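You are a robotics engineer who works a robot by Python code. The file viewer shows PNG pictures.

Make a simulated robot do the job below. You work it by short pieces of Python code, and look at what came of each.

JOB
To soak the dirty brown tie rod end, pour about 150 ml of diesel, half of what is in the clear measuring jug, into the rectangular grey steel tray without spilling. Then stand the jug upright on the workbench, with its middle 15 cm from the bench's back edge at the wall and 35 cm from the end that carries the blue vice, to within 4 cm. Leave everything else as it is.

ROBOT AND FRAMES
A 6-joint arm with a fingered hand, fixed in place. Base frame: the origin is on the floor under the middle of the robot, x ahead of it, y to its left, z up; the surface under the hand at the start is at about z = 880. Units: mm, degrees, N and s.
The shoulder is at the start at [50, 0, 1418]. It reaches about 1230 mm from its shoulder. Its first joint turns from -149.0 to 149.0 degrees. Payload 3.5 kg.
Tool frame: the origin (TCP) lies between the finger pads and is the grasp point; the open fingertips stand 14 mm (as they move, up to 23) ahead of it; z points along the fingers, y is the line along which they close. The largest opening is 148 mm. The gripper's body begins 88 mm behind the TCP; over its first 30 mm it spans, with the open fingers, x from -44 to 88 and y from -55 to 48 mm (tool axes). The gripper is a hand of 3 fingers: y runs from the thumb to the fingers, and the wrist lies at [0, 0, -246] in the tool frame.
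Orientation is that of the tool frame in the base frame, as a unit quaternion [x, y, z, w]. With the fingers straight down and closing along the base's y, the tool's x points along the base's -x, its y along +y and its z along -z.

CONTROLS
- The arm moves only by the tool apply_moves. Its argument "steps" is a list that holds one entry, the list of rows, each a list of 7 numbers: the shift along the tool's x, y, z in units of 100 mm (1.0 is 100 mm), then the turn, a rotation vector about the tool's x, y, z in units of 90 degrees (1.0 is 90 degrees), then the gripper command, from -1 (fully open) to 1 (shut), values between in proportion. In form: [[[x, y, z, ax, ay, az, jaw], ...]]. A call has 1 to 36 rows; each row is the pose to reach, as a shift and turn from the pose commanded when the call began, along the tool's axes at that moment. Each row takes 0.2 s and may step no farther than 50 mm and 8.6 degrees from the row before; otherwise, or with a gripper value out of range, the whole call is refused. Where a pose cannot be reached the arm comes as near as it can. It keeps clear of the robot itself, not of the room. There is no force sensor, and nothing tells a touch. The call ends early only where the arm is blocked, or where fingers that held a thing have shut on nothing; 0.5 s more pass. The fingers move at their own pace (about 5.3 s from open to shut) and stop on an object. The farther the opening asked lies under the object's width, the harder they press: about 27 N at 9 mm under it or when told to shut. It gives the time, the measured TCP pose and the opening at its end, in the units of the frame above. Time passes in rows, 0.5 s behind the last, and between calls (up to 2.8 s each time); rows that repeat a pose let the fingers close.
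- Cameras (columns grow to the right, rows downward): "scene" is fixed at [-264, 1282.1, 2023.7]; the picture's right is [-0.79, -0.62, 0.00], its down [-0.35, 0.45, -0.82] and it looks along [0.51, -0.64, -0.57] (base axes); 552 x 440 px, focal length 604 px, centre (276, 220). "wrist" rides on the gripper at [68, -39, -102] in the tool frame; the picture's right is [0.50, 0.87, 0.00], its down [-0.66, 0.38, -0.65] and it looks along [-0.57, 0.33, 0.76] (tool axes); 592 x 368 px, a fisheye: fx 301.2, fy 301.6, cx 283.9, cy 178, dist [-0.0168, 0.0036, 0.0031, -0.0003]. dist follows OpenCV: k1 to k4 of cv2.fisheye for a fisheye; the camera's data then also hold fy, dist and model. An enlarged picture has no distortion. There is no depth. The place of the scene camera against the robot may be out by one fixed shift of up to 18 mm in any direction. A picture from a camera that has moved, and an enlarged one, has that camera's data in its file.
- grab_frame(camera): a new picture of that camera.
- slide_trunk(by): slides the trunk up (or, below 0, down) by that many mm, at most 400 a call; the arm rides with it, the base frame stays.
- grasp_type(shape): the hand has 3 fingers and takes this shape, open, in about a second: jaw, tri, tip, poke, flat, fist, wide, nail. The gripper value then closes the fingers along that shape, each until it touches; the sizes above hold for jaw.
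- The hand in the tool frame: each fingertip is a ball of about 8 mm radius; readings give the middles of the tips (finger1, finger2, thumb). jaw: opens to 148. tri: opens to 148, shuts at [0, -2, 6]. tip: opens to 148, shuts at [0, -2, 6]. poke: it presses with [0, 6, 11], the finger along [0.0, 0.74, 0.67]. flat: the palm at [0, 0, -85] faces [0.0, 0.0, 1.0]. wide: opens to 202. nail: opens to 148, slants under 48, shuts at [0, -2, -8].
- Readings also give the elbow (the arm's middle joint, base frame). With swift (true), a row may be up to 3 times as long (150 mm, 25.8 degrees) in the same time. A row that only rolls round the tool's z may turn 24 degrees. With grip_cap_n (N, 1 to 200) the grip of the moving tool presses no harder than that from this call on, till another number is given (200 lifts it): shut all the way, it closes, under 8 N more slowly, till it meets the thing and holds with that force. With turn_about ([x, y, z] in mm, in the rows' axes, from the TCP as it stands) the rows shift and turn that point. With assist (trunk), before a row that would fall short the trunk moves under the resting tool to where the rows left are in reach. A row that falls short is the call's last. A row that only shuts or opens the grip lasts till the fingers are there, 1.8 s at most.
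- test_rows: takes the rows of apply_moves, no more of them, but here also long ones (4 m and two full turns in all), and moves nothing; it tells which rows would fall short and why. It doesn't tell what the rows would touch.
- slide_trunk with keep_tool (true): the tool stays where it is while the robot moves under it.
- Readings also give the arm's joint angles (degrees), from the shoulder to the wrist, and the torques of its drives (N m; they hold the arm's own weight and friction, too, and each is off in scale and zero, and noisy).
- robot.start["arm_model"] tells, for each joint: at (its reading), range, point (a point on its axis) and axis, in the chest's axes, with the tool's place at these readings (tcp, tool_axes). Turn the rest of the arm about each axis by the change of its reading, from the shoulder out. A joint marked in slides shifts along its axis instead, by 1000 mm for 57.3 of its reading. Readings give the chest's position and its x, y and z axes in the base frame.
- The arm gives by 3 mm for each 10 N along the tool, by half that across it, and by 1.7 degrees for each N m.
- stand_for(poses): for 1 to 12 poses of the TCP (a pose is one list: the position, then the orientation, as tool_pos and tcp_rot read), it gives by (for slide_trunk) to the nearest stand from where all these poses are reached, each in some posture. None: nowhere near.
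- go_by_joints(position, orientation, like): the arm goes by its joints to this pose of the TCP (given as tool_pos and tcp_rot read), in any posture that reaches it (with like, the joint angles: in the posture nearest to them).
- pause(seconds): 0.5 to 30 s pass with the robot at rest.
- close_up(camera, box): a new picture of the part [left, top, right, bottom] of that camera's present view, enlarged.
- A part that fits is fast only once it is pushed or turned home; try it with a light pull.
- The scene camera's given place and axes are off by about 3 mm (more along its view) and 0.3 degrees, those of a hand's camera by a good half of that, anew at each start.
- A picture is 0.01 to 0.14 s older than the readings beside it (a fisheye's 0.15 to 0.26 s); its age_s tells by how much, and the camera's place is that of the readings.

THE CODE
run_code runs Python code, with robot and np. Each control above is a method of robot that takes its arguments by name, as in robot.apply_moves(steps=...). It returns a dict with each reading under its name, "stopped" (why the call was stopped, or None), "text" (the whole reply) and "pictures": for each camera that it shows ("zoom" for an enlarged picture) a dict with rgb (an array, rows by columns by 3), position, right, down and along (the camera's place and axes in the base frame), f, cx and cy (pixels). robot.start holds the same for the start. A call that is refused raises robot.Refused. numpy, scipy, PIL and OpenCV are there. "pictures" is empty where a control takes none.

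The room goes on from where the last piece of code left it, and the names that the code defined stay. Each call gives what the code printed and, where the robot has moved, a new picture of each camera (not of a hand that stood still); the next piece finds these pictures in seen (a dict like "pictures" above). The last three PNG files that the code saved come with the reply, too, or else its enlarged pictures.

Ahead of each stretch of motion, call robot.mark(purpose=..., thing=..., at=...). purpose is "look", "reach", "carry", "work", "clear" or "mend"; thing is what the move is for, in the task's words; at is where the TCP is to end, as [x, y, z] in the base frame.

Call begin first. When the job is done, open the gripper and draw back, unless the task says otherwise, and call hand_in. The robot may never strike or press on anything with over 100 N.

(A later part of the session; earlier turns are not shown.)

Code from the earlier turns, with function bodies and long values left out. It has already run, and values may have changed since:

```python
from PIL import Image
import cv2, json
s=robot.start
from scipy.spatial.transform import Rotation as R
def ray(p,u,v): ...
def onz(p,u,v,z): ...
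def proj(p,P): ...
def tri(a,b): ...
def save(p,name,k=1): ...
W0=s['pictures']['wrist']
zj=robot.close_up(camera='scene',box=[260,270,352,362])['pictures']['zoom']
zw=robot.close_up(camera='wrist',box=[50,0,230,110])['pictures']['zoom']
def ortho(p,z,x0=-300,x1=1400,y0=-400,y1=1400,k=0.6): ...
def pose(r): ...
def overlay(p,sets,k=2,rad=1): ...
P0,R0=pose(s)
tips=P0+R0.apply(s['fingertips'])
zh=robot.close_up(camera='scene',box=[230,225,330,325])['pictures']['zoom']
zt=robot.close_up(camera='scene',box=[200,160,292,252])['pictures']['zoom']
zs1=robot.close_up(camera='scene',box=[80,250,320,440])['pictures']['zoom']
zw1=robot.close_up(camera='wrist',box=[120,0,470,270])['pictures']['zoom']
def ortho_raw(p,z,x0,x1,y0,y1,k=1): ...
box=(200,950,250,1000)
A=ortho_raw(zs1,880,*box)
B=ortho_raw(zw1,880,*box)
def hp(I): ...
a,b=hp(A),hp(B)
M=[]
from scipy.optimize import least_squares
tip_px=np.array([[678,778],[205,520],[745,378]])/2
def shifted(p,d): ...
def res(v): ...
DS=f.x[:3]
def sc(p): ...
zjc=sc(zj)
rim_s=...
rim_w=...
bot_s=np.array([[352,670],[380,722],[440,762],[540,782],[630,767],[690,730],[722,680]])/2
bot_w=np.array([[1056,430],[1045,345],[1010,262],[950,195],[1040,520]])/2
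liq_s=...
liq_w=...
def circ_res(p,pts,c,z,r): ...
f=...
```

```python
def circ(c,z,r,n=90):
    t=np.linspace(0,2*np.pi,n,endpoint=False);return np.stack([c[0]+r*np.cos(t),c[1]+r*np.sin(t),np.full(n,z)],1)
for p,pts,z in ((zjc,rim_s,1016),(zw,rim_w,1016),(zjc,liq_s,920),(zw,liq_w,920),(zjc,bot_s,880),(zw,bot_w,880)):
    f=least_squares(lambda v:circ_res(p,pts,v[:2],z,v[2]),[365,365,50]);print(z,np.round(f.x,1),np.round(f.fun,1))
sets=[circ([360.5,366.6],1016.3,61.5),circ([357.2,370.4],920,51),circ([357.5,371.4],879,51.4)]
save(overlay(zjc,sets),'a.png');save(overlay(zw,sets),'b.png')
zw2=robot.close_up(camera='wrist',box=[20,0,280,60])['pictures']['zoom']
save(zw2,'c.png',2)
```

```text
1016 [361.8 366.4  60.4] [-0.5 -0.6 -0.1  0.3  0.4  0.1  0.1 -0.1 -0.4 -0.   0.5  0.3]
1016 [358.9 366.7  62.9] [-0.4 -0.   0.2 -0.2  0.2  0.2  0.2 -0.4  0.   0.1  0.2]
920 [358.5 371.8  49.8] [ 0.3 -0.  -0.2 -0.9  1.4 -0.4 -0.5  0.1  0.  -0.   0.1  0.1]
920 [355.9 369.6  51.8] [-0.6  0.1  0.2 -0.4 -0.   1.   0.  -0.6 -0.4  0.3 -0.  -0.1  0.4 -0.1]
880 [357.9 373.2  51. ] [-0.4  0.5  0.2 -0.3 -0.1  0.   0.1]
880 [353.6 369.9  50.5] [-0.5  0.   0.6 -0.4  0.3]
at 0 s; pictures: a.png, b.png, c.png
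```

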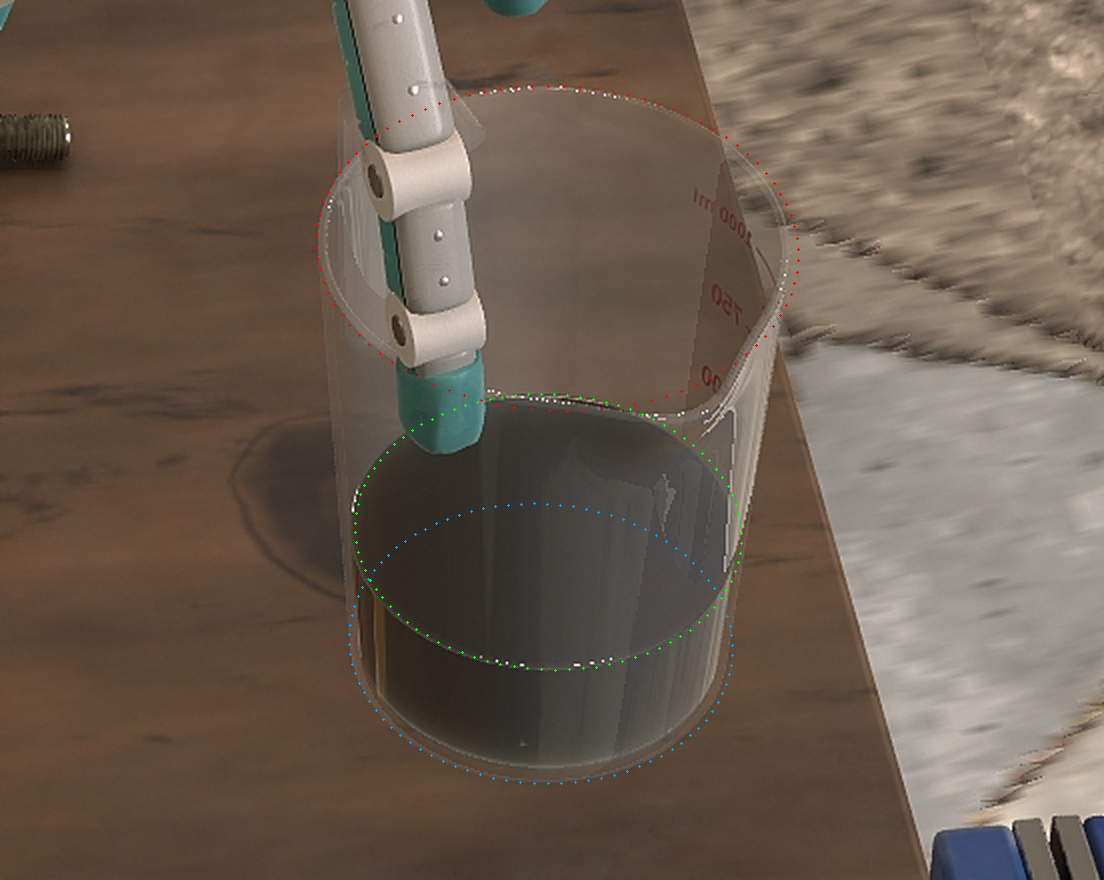

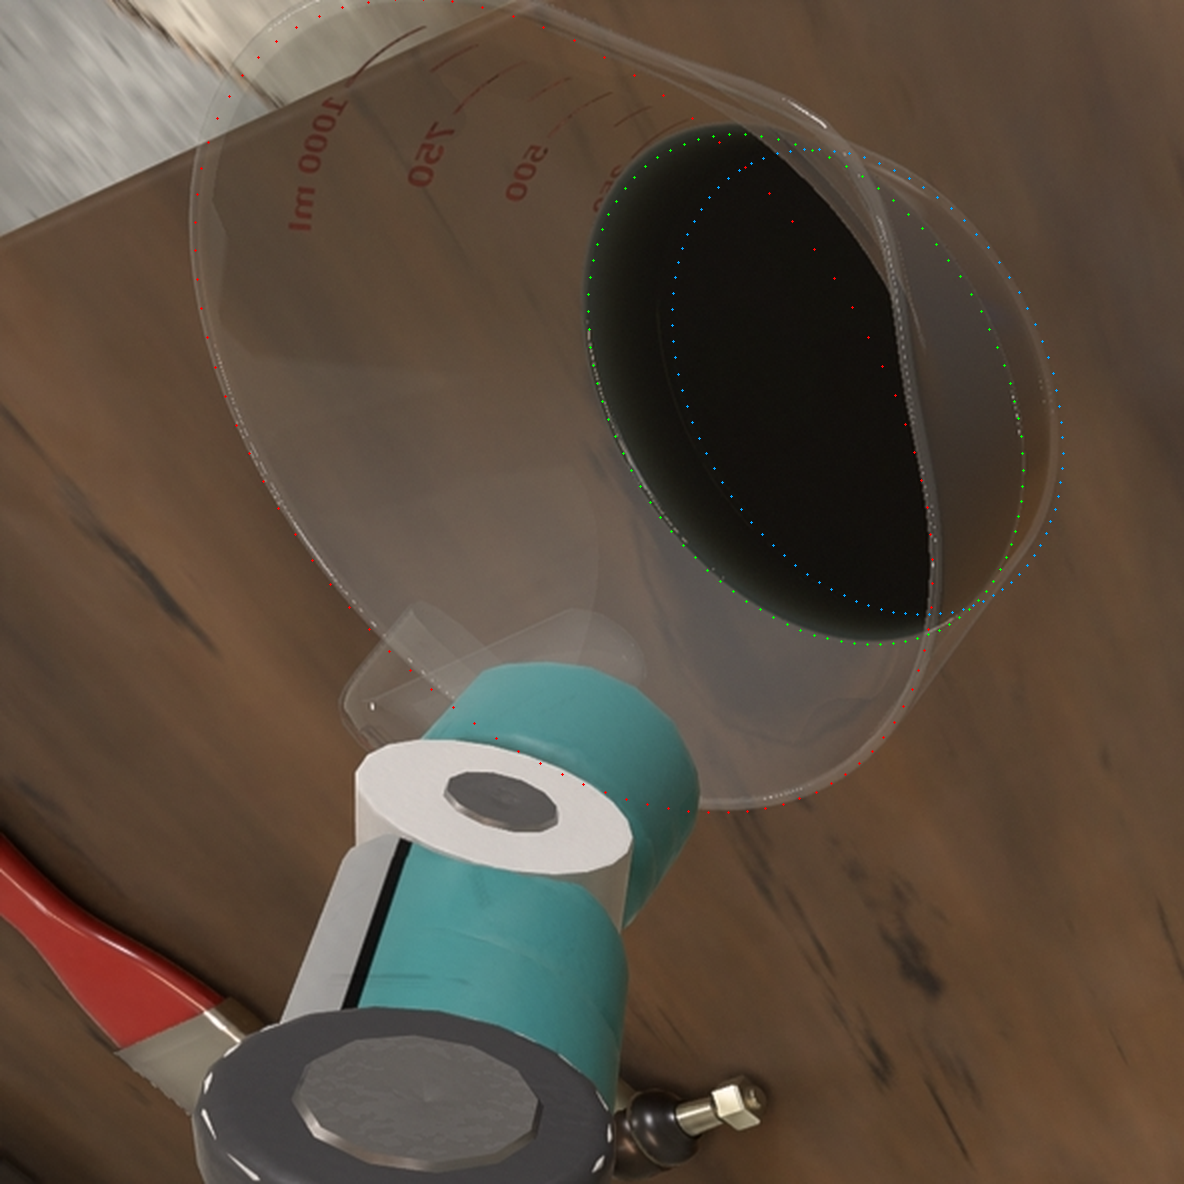

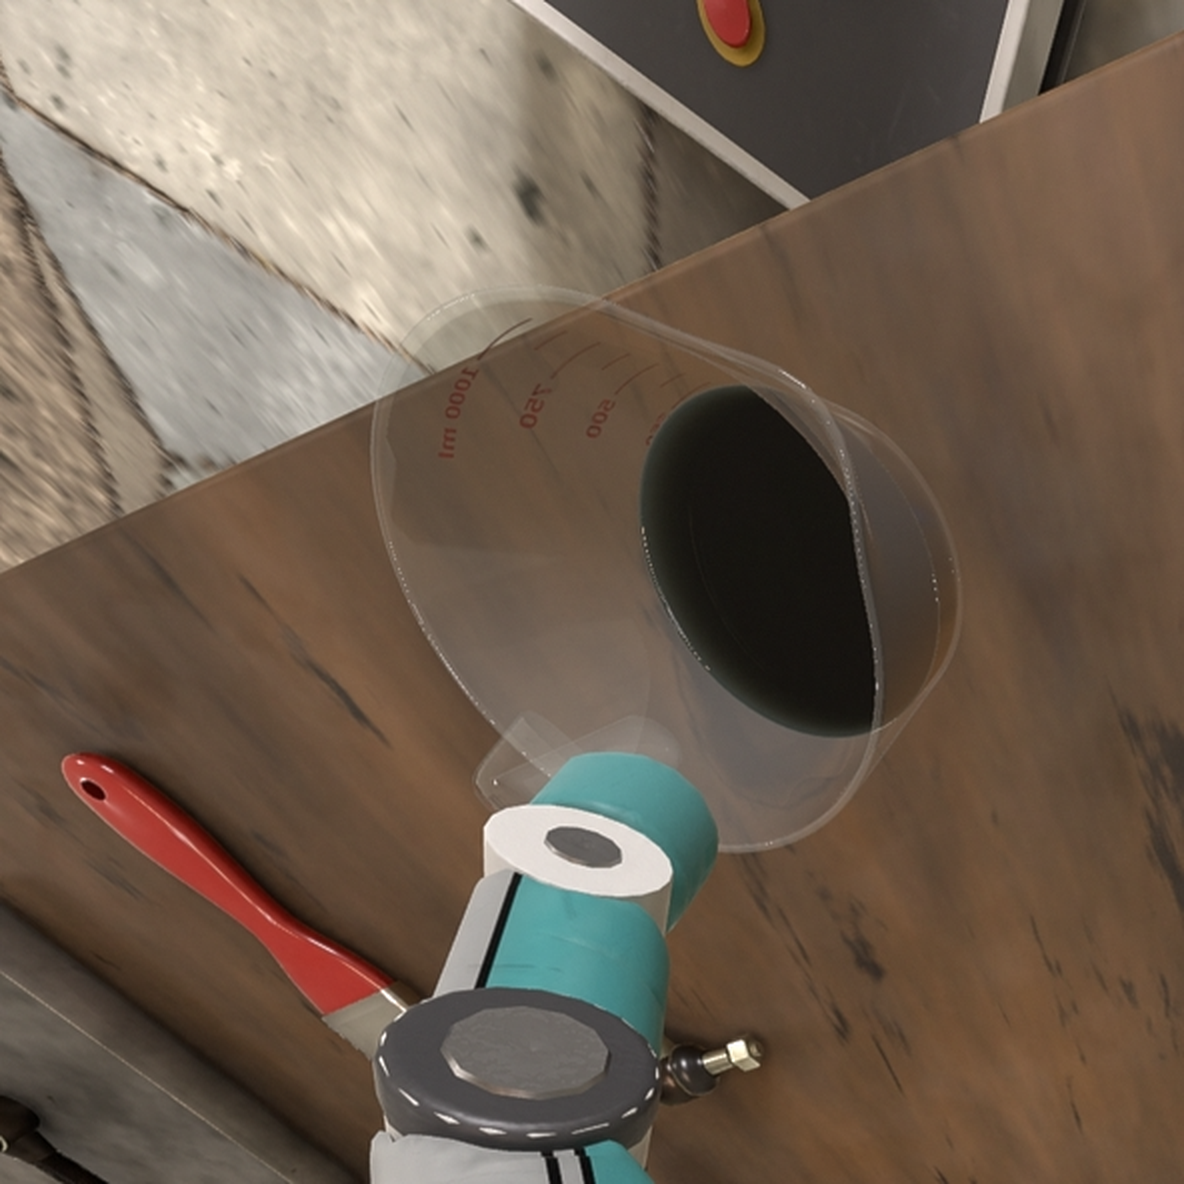

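```python
np.set_printoptions(suppress=True,precision=2,linewidth=160)
C=np.array([356.3,371.5])
for nm,p,u,v,z in (('spout s',zjc,700/2,417/2,1023),('spout w',zw,820/2,115/2,1023),('handle w',zw,345/2,715/2,1010),('handle w2',zw,415/2,605/2,1005)):
    X=onz(p,u,v,z);d=X[:2]-C;print(nm,X,np.linalg.norm(d),np.degrees(np.arctan2(d[1],d[0])))
ztc=sc(zt)
print('tray bottom near',onz(ztc,250/2,690/2,879),onz(ztc,715/2,662/2,879))
for z in (915,920,925): print(z,[onz(ztc,u/2,v/2,z) for u,v in ((240,626),(720,594),(211,168),(660,139))])
print('rod',onz(ztc,540/2,425/2,882),onz(ztc,318/2,407/2,897),onz(ztc,533/2,267/2,955))
bx=(256,476,271,471)
save(np.clip(np.hstack([ortho_raw(zjc,1023,*bx,k=3),ortho_raw(zw2,1023,*bx,k=3)])*1.5,0,255).astype(np.uint8),'a.png')
def rowto(P,Rm,Pc,Rc,g):
    return list(Rc.inv().apply(np.array(P)-Pc)/100)+list((Rc.inv()*Rm).as_rotvec(degrees=True)/90)+[g]
RD=R.from_quat([0,1,0,0])
def Rz(a): return R.from_euler('z',a,degrees=True)
t=robot.test_rows(steps=[[rowto([356,371,1100],Rz(98)*RD,P0,R0,-1),rowto([356,371,985],Rz(98)*RD,P0,R0,-1)]])
print(t['text'])
```

```text
spout s [ 291.6  402.5 1023. ] 71.74242634233639 154.39473185556886
spout w [ 288.24  395.12 1023.  ] 72.04133702898956 160.8569327395964
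handle w [ 435.62  322.36 1010.  ] 93.30563752002054 -31.776748951363725
handle w2 [ 406.84  332.21 1005.  ] 64.01765195212134 -37.864520627914786
tray bottom near [852.71 179.57 879.  ] [741.02  71.3  879.  ]
915 [array([844.19, 190.44, 915.  ]), array([732.08,  78.95, 915.  ]), array([1052.63,  -16.89,  915.  ]), array([ 935.76, -135.61,  915.  ])]
920 [array([839.14, 195.41, 920.  ]), array([727.53,  84.43, 920.  ]), array([1046.63,  -10.98,  920.  ]), array([ 930.3 , -129.15,  920.  ])]
925 [array([834.08, 200.38, 925.  ]), array([722.99,  89.91, 925.  ]), array([1040.63,   -5.06,  925.  ]), array([ 924.83, -122.69,  925.  ])]
rod [878.26   1.39 882.  ] [932.  58. 897.] [871.1   10.14 955.  ]
would fall short: row 1, 2 (row 1: the arm can't take that pose from this posture; short by 164.0 mm and 95.0 degrees; no clear posture reaches the last pose from here; with assist the robot looks for a place from which the rows are in reach)
fingertips at the last pose, as now bent (base frame): [[325.0, 295.0, 980.0], [305.0, 435.0, 980.0], [437.0, 382.0, 979.0]]
at 0 s; pictures: scene, wrist, a.png
```

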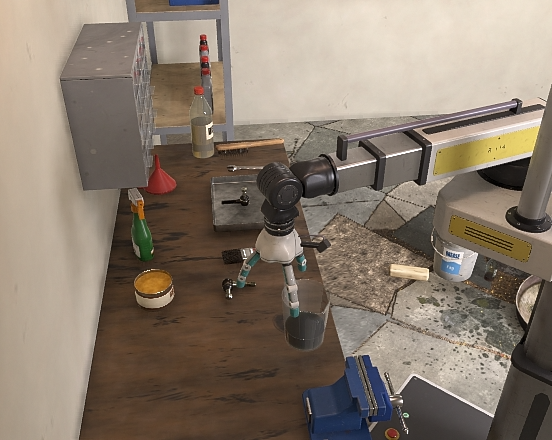

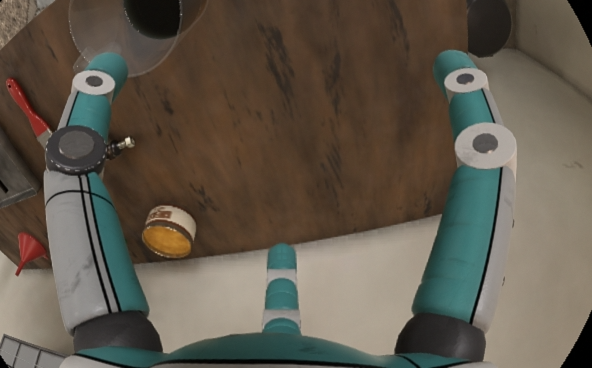

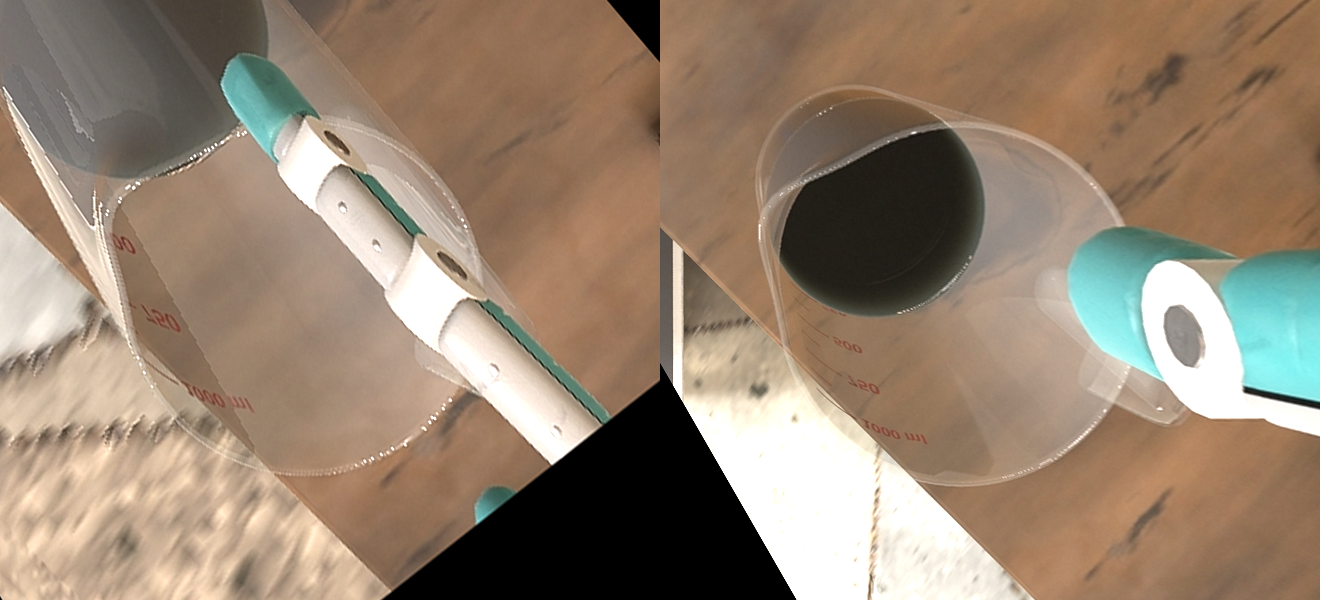

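```python
def T(poses,**k):
    t=robot.test_rows(steps=[[rowto(P,Rm,P0,R0,-1) for P,Rm in poses]],**k);return t['text'].split('\n')[0]
print('horiz',T([([356,371,P0[2]],R0)]))
print('horiz+roll',T([([356,371,P0[2]],Rz(98)*RD)]))
for dz in (-5,-10,-20,-30,-50,-100,10,30):
    print(dz,T([(P0+[0,0,dz],R0)]))
print('fine',T([(P0+[0,0,-5*i],R0) for i in range(1,30)]))
print(robot.stand_for(poses=[[356,371,985]+list((Rz(98)*RD).as_quat())])['text'])
print(robot.stand_for(poses=[[356,371,985]+list((Rz(98)*RD).as_quat()),[356,371,1030]+list((Rz(98)*RD).as_quat())])['text'])
print(robot.stand_for(poses=[[356,371,985]+list((Rz(98)*RD).as_quat()),[356,371,1100]+list((Rz(98)*RD).as_quat())])['text'])
```

```text
horiz every row is in reach
horiz+roll every row is in reach
-5 would fall short: row 1 (row 1: the arm can't take that pose from this posture; short by 5.0 mm and 0.0 degrees; no clear posture reaches the last pose from here; with assist the robot looks for a place from which the rows are in reach)
-10 would fall short: row 1 (row 1: the arm can't take that pose from this posture; short by 10.0 mm and 0.0 degrees; no clear posture reaches the last pose from here; with assist the robot looks for a place from which the rows are in reach)
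-20 would fall short: row 1 (row 1: the arm can't take that pose from this posture; short by 20.0 mm and 0.0 degrees; no clear posture reaches the last pose from here; with assist the robot looks for a place from which the rows are in reach)
-30 would fall short: row 1 (row 1: the arm can't take that pose from this posture; short by 30.0 mm and 0.0 degrees; no clear posture reaches the last pose from here; with assist the robot looks for a place from which the rows are in reach)
-50 would fall short: row 1 (row 1: the arm can't take that pose from this posture; short by 49.0 mm and 0.0 degrees; the last pose is in reach with the trunk moved by -50.0 mm; with assist the robot looks for a place from which the rows are in reach)
-100 would fall short: row 1 (row 1: the arm can't take that pose from this posture; short by 100.0 mm and 0.0 degrees; the last pose is in reach with the trunk moved by -100.0 mm; with assist the robot looks for a place from which the rows are in reach)
10 would fall short: row 1 (row 1: the arm can't take that pose from this posture; short by 10.0 mm and 0.0 degrees; no clear posture reaches the last pose from here; with assist the robot looks for a place from which the rows are in reach)
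30 would fall short: row 1 (row 1: the arm can't take that pose from this posture; short by 30.0 mm and 0.0 degrees; no clear posture reaches the last pose from here; with assist the robot looks for a place from which the rows are in reach)
fine would fall short: row 1, 2, 3, 4, 5, 6, 7, 8, 9, 10, 11, 12, 13, 14, 15, 16, 17, 18, 19, 20, 21, 22, 23, 24, 25, 26, 27, 28, 29 (row 1: the arm can't take that pose from this posture; short by 5.0 mm and 0.0 degrees; no clear posture reaches the last pose from here; with assist the robot looks for a place from which the rows are in reach)
by: None
by: None
by: None
at 0 s; pictures: scene, wrist
```

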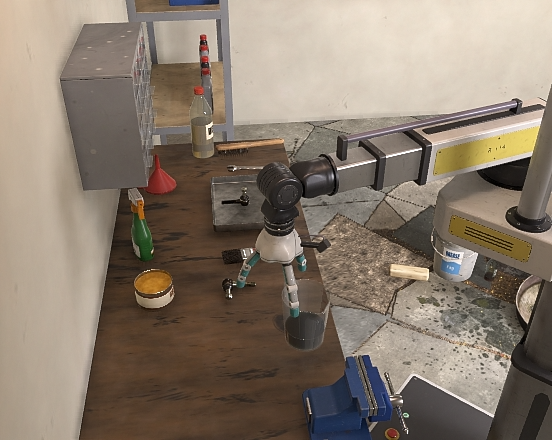

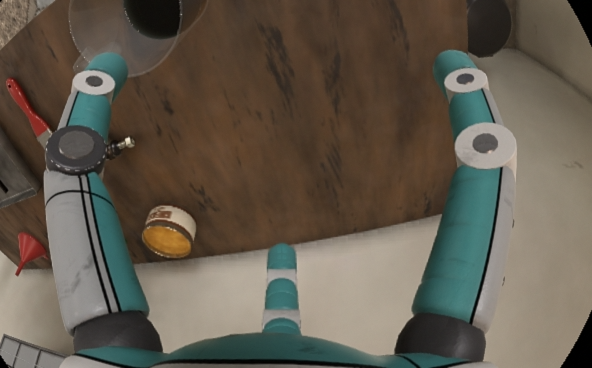

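```python
def totool(p,P,Rm):
    q=dict(p);q['position']=Rm.inv().apply(np.array(p['position'])-P)
    for k in('right','down','along'): q[k]=Rm.inv().apply(p[k])
    return q
Wt=totool(W0,P0,R0);print(Wt['position'])
def onplane(p,u,v,n,d):
    r=ray(p,u,v);o=np.array(p['position']);return o+r*(d-o@n)/(r@n)
n=np.array([-0.5,0.866,0]);e=np.array([0.866,0.5,0])
for u,v,off in((1163,197,-8.5),(1213,358,-9.5),(1110,880,-9.5)):
    X=onplane(Wt,u/2.5,v/2.5,n,off);print('r,z',X@e,X[2])
zht=totool(sc(zh),P0,R0);n2=np.array([0.5,0.866,0]);e2=np.array([-0.866,0.5,0])
for u,v,off in((213,474,8.5),(254,375,9.5)):
    X=onplane(zht,u/2,v/2,n2,off);print('f2 r,z',X@e2,X[2])
ze=robot.close_up(camera='wrist',box=[380,0,560,60])['pictures']['zoom'];save(ze,'a.png',2)
ze2=robot.close_up(camera='wrist',box=[250,0,560,40])['pictures']['zoom'];save(ze2,'b.png',2)
zb=robot.close_up(camera='scene',box=[50,300,160,440])['pictures']['zoom'];save(zb,'c.png',2)
```

```text
[  69.29  -39.21 -104.96]
r,z 81.0900187701045 -13.97072526025488
r,z 68.7920524097517 -47.97452967501986
r,z 39.7556688017262 -93.54046185591464
f2 r,z 78.04873087863879 -16.296018515933383
f2 r,z 67.00633805973754 -48.91780080413821
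at 0 s; pictures: a.png, b.png, c.png
```

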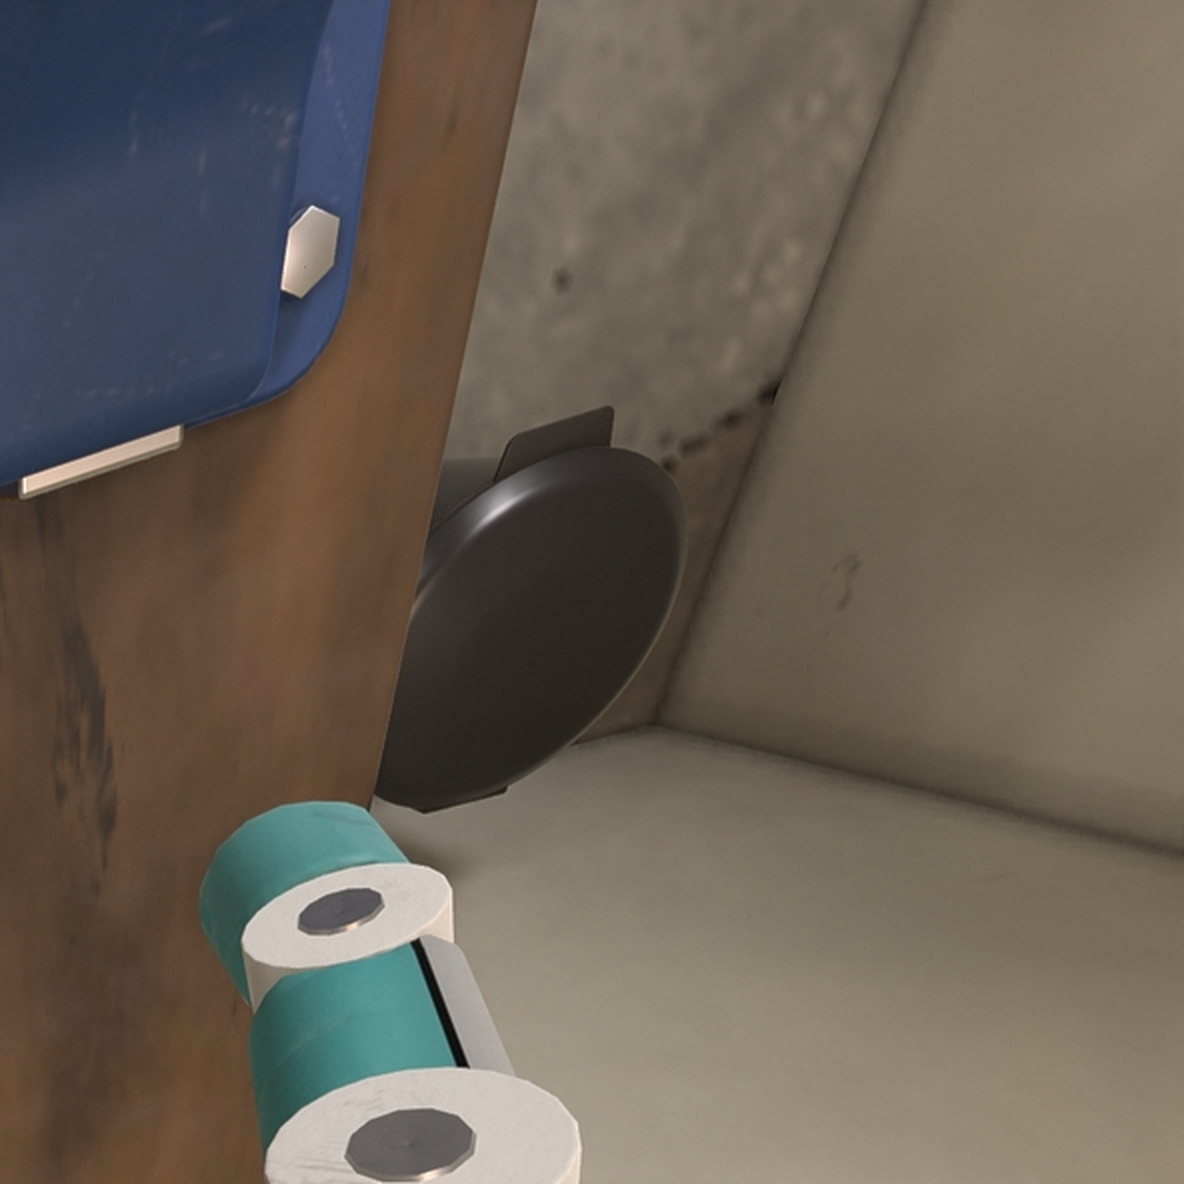

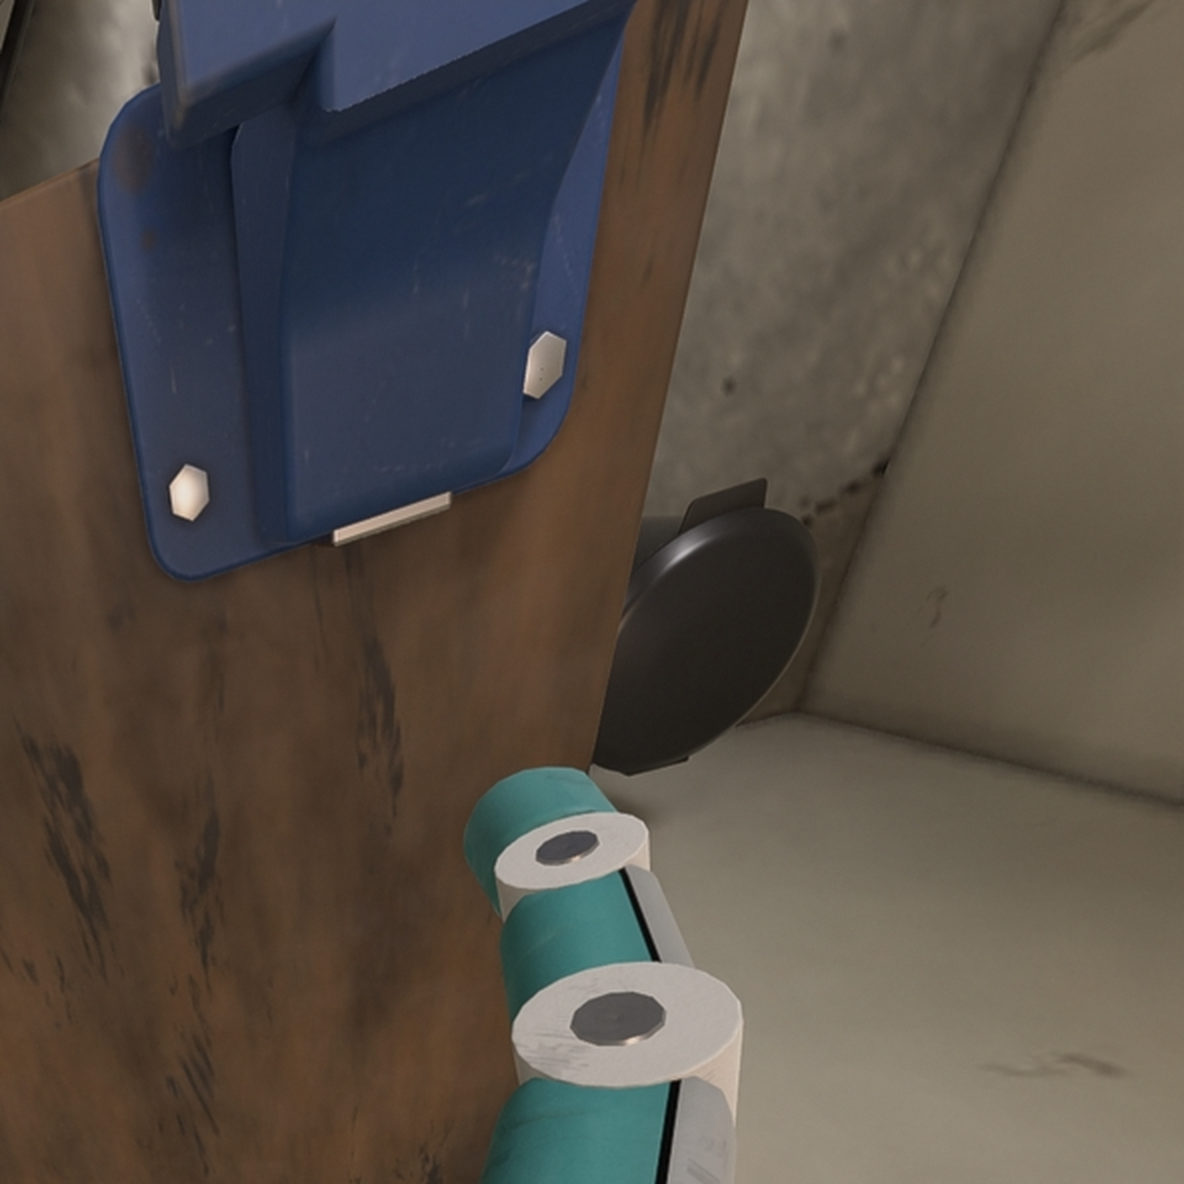

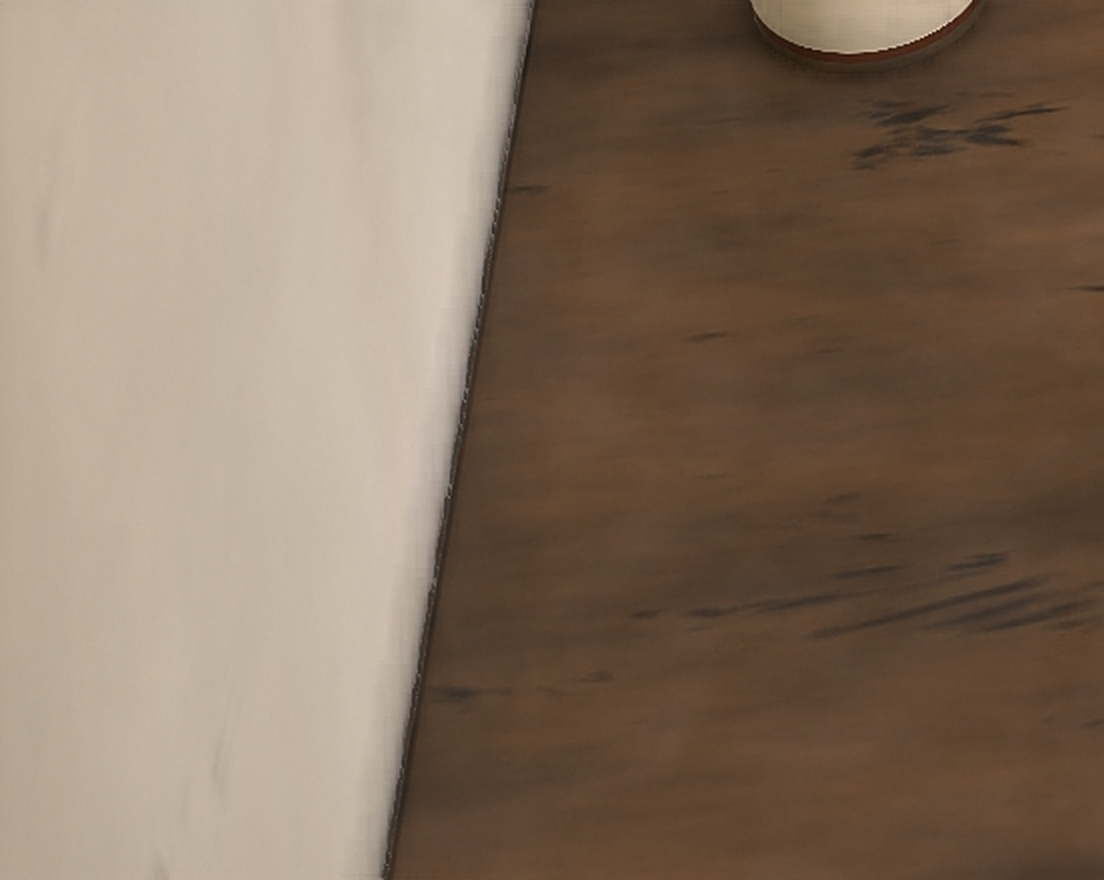

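```python
ZB=879
E=np.array([onz(ze2,u/2,v/2,ZB) for u,v in((748,0),(686,300),(634,555),(590,765))]+[onz(ze,u/2,v/2,ZB) for u,v in((538,0),(442,460),(370,805))])[:,:2]
Bk=np.array([onz(sc(zb),u/2,v/2,ZB) for u,v in((535,0),(469,400),(389,878))]+[onz(W0,u/2.5,v/2.5,ZB) for u,v in((340,661),(660,622),(900,578),(1100,535))])[:,:2]
Fr=np.array([onz(zw2,u/2,v/2,ZB) for u,v in((0,572),(800,205),(1183,32))])[:,:2]
print(E,Bk,Fr)
def line(P):
    c=P.mean(0);d=np.linalg.svd(P-c)[2][0];return c,d,(P-c)@np.array([-d[1],d[0]])
for P in(E,Bk,Fr):
    c,d,r=line(P);print(np.degrees(np.arctan2(d[1],d[0]))%180,r)
c,d,_=line(Bk);eb=d*np.sign(d[1]);ea=np.array([eb[1],-eb[0]])
print('a back',Bk@ea,'a front',Fr@ea,'b end',E@eb)
A_BACK=(Bk@ea).mean();B_END=(E@eb).mean()
GOAL=ea*(A_BACK-150)+eb*(B_END-350);print('goal',GOAL)

def mj(n): 
    t=np.arange(1,n+1)/n;return 10*t**3-15*t**4+6*t**5
cmdP,cmdR=P0.copy(),RD
def run(poses,g,test=False,**k):
    global cmdP,cmdR,last
    gs=g if np.ndim(g) else [g]*len(poses)
    rows=[[float(x) for x in rowto(P,Rm,cmdP,cmdR,gg)] for (P,Rm),gg in zip(poses,gs)]
    if test: return robot.test_rows(steps=[rows])['text'].split('\n')[0]
    last=robot.apply_moves(steps=[rows],**k)
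    cmdP,cmdR=np.array(poses[-1][0],float),poses[-1][1]
    show(last);return last
def show(r):
    print({k:r.get(k) for k in('stopped','time','tool_pos','tcp_rot','opening','fingertips','joint angles','joint torques','chest position')})
PSI=37
tgt=np.array([356,370.8,P0[2]])
robot.mark(purpose='reach',thing='clear measuring jug',at=[356,370.8,995])
r=run([(P0+(tgt-P0)*u,Rz(PSI*u)*RD) for u in mj(10)],-1)
zw3=robot.close_up(camera='wrist',box=[170,0,400,190])['pictures']['zoom']
zj3=robot.close_up(camera='scene',box=[260,270,352,362])['pictures']['zoom']
save(zw3,'a.png',2);save(zj3,'b.png',2)
```

```text
[[ 36.38 601.02]
 [ 81.99 646.81]
 [136.87 702.35]
 [201.28 766.65]
 [ 61.82 626.94]
 [127.61 692.66]
 [203.18 768.16]] [[ 878.05  604.16]
 [ 714.35  766.44]
 [ 561.64  918.37]
 [1025.76  457.45]
 [ 757.96  717.92]
 [ 603.09  867.87]
 [ 473.91  999.62]] [[524.13  78.62]
 [264.31 337.27]
 [173.29 428.53]]
45.07546509358473 [-0.14 -0.1   0.26  0.07  0.14 -0.02 -0.21]
135.49225952051754 [-0.98 -1.96 -3.25  0.11  2.08  3.71  0.3 ]
135.0885946164234 [-0.05  0.21 -0.16]
a back [1046.38 1047.36 1048.65 1045.29 1043.32 1041.69 1045.1 ] a front [423.49 425.81 427.08] b end [395.37 394.95 394.74 393.89 395.4  394.56 393.59]
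goal [595.84 669.85]
{'stopped': None, 'time': 2.5, 'tool_pos': [355.4, 370.7, 1172.3], 'tcp_rot': [-0.318, 0.948, -0.001, 0.001], 'opening': 148.2, 'fingertips': [[70.2, 41.7, 5.8], [-71.2, 41.2, 6.2], [0.1, -82.1, 6.0]], 'joint angles': [-50.5, 0.0, 1.4, 0.9, -0.1, -90.0, -76.6], 'joint torques': [0.44, -0.06, -0.18, -0.31, -0.04, 0.0, -0.01], 'chest position': [0.5, 0.9, 1417.5]}
at 2 s; pictures: scene, wrist, a.png, b.png
```

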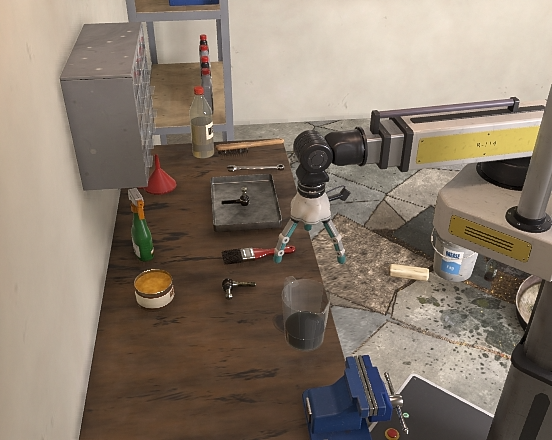

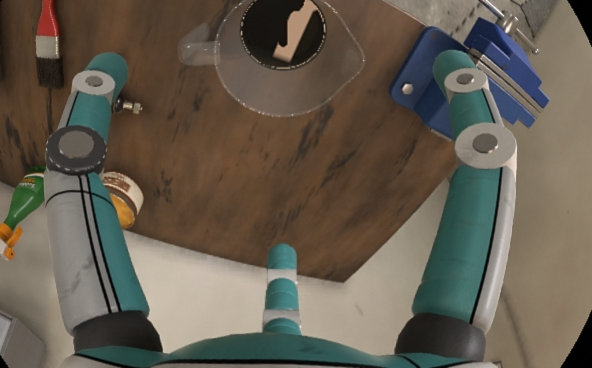

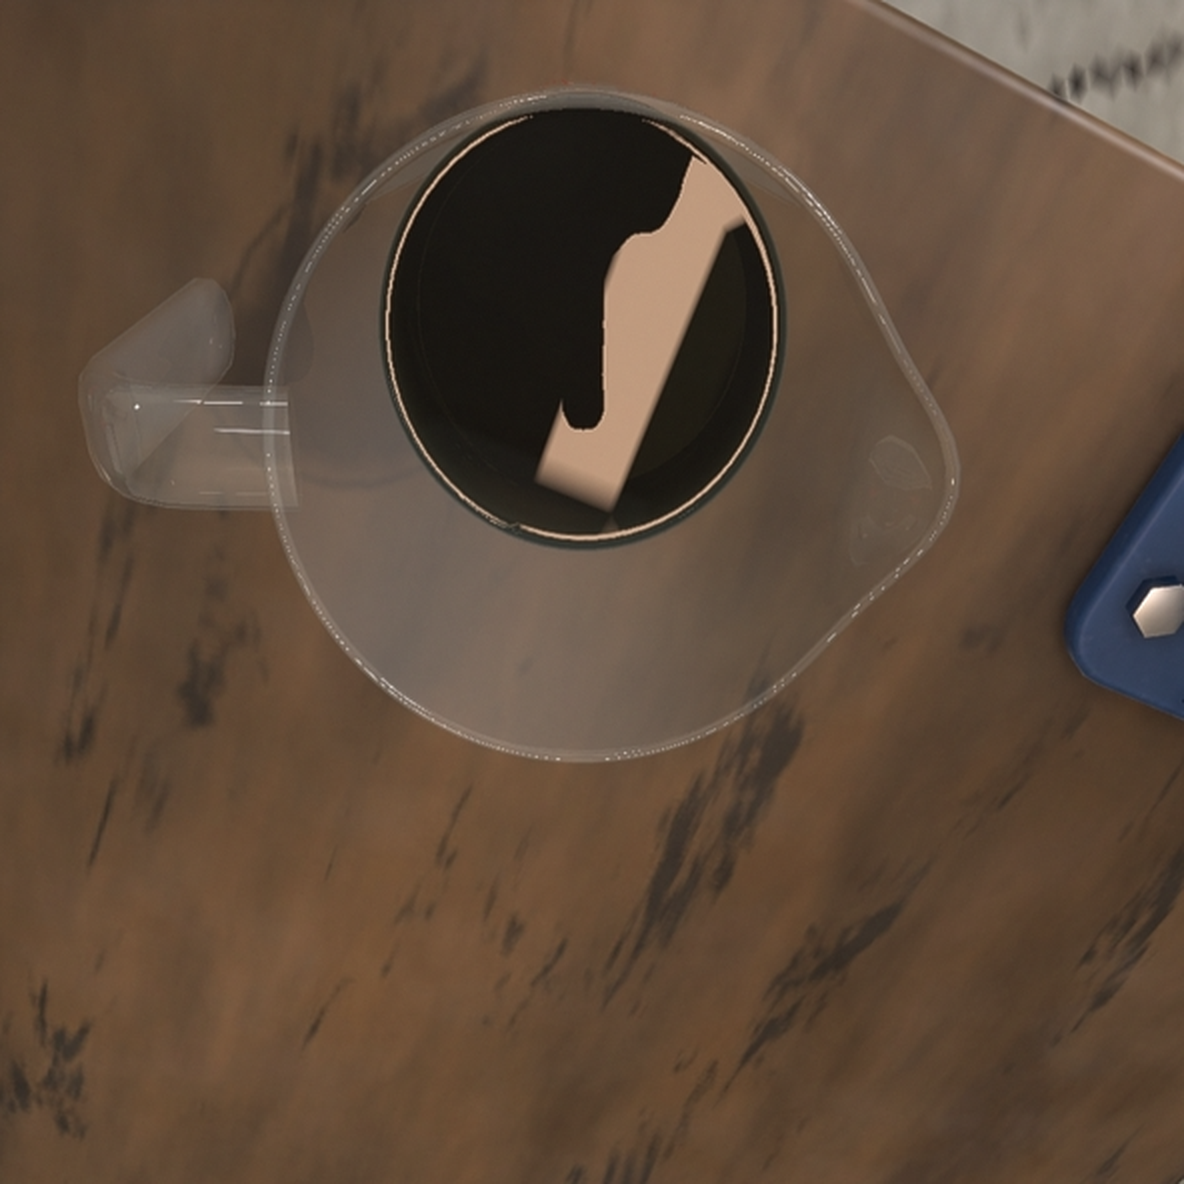

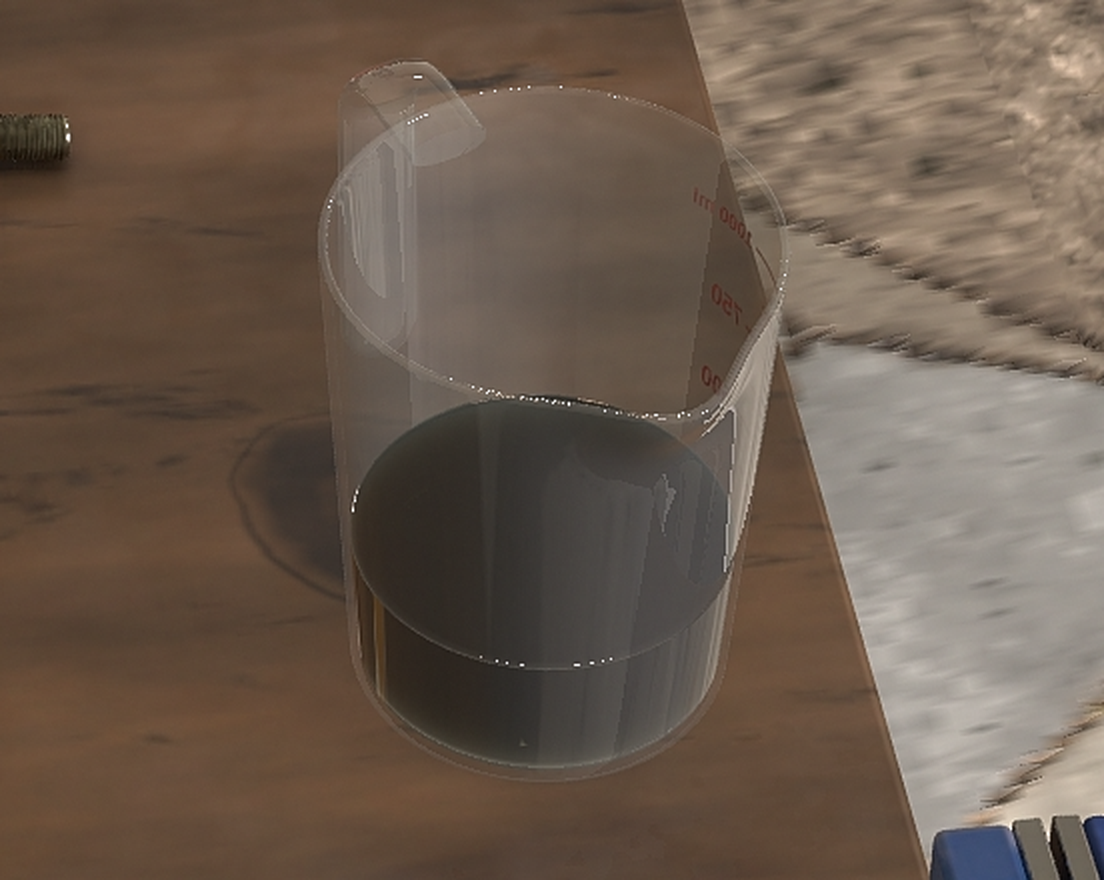

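```python
W1=seen['wrist'];S1=seen['scene'];P1,R1=pose(last)
print(totool(W1,P1,R1)['position'])
rim_3=np.array([[263,430],[270,350],[302,260],[360,180],[450,116],[580,86],[690,106],[780,160],[275,530],[315,620],[380,692],[470,744],[590,763],[690,745],[770,700]])/2
liq_3=np.array([[379,320],[400,218],[470,136],[580,107],[700,142],[765,222],[786,320],[765,425],[690,516],[583,549],[470,512],[400,425]])/2
for nm,a_,b_,z0 in(('rim',rim_3,rim_w,1020),('liq',liq_3,liq_w,920)):
    f=least_squares(lambda v:circ_res(zw3,a_,v[:2],v[2],v[3])+circ_res(zw,b_,v[:2],v[2],v[3]),[365,365,z0,50])
    print(nm,np.round(f.x,1),np.round(f.fun,1))
    if nm=='rim': C=f.x[:2];ZR=f.x[2]
for nm,p,u,v,z in (('spout',zw3,960,477,ZR),('h1',zw3,288,388,ZR-14),('h2',zw3,297,506,ZR-14),('h3',zw3,105,440,ZR-14)):
    X=onz(p,u/2,v/2,z);d=X[:2]-C;print(nm,X,np.linalg.norm(d),np.degrees(np.arctan2(d[1],d[0])))
im=np.clip(ortho_raw(zw3,ZR,256,476,271,471,k=4)*1.5,0,255).astype(np.uint8).copy()
for t in P1+R1.apply(last['fingertips']): cv2.circle(im,(int((t[0]-256)*4),int((471-t[1])*4)),36,(0,255,0),1)
cv2.circle(im,(int((P1[0]-256)*4),int((471-P1[1])*4)),240,(255,0,0),1)
save(im,'a.png')
zt1=sc(robot.close_up(camera='scene',box=[200,160,292,252])['pictures']['zoom']);save(zt1,'b.png',2)
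X=onz(W1,344,282,ZB);print('corner',X,X[:2]@ea,X[:2]@eb)
```

```text
[  67.4   -39.34 -102.29]
rim [ 356.6  371.5 1027.3   59.7] [-0.1  0.   0.1  0.1 -0.  -0.2 -0.4 -0.7  0.7  1.3  1.2  0.9  0.1  0.1 -0.4  0.   0.9  1.5 -0.2 -0.3 -0.8 -1.2 -1.7 -0.9 -0.3  0.4]
liq [356.3 371.7 925.   50.6] [ 0.9  0.8 -0.6 -2.9 -2.1 -1.7 -1.6 -0.9 -0.1  0.6  1.4  1.5  0.2  1.5  2.1  1.8  0.1  0.4 -1.1 -2.  -1.7 -0.6 -0.1  0.6  1.8  1.8]
spout [ 291.85  398.46 1027.29] 70.15089124110705 157.36786709563657
h1 [ 403.77  338.24 1013.29] 57.70203950716875 -35.157107685189025
h2 [ 413.74  357.81 1013.29] 58.756155440119 -13.445030861105248
h3 [ 441.53  332.4  1013.29] 93.49452211774042 -24.702058053017673
corner [ 455.26 1016.82  879.  ] 1044.2938150866305 388.12724746399385
at 2 s; pictures: a.png, b.png
```

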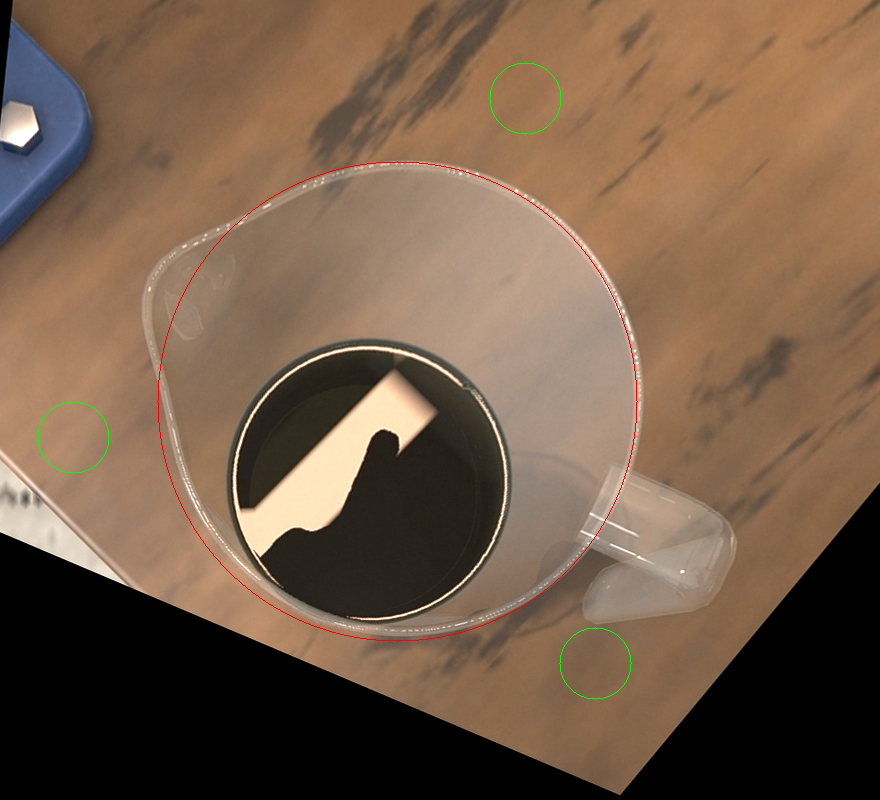

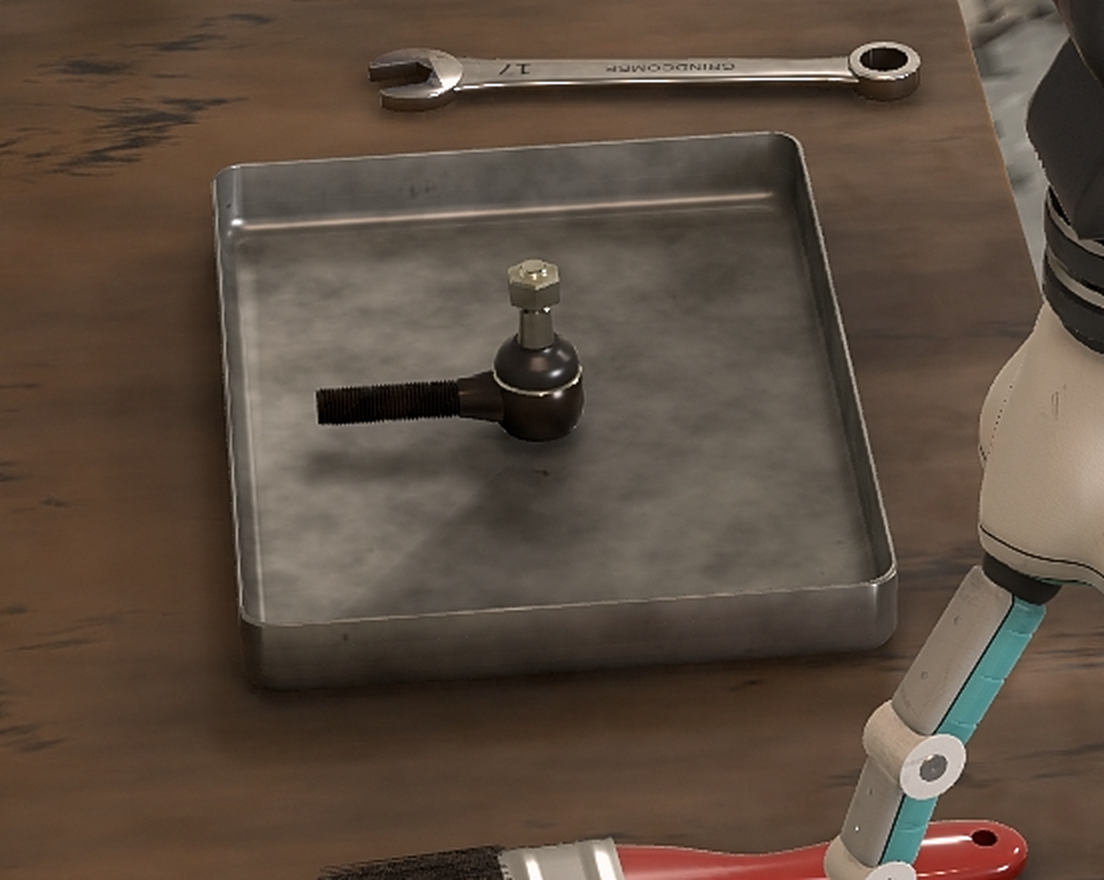

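```python
for u,v,z in((440,190,1300),(436,205,1270),(433,232,1180),(480,170,1300),(550,280,1180)):
    X=onz(sc(S1),u,v,z);print('carriage',X,X[:2]@ea)
TR=np.array([onz(zt1,u/2,v/2,919) for u,v in((240,628),(900,582),(799,130),(210,168))]);print(TR,TR[:,:2]@ea,TR[:,:2]@eb)
def slide(by):
    global cmdP,last
    last=robot.slide_trunk(by=by);cmdP=cmdP+[0,0,by];show(last);return last
robot.mark(purpose='reach',thing='clear measuring jug',at=[356,370.8,994.5])
slide(-177)
W2=robot.grab_frame(camera='wrist')['pictures']['wrist'];save(W2,'a.png',2.5)
zj4=sc(robot.close_up(camera='scene',box=[250,250,362,362])['pictures']['zoom']);save(zj4,'b.png',2)
```

```text
carriage [ 152.71  162.35 1300.  ] 222.8308808036057
carriage [ 149.4   178.85 1270.  ] 232.27491906357233
carriage [ 153.81  155.06 1180.  ] 218.40297318090808
carriage [ 118.24   23.08 1300.  ] 99.34874251678472
carriage [-117.81  160.28 1180.  ] 31.71329436627413
[[ 839.37  195.24  919.  ]
 [ 686.1    41.22  919.  ]
 [ 894.97 -167.46  919.  ]
 [1048.12  -11.93  919.  ]] [727.64 510.35 507.95 726.23] [-461.74 -460.4  -755.64 -755.84]
{'stopped': None, 'time': 5.0, 'tool_pos': [354.2, 370.5, 995.6], 'tcp_rot': [-0.318, 0.948, -0.001, 0.001], 'opening': 148.2, 'fingertips': [[70.2, 41.7, 5.8], [-71.2, 41.2, 6.2], [0.1, -82.1, 6.0]], 'joint angles': [-50.6, 0.0, 1.4, 0.9, -0.1, -90.0, -76.4], 'joint torques': [0.06, -0.01, 0.15, 0.17, -0.02, -0.04, 0.0], 'chest position': [1.0, 0.2, 1239.1]}
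at 5 s; pictures: scene, wrist, a.png, b.png
```

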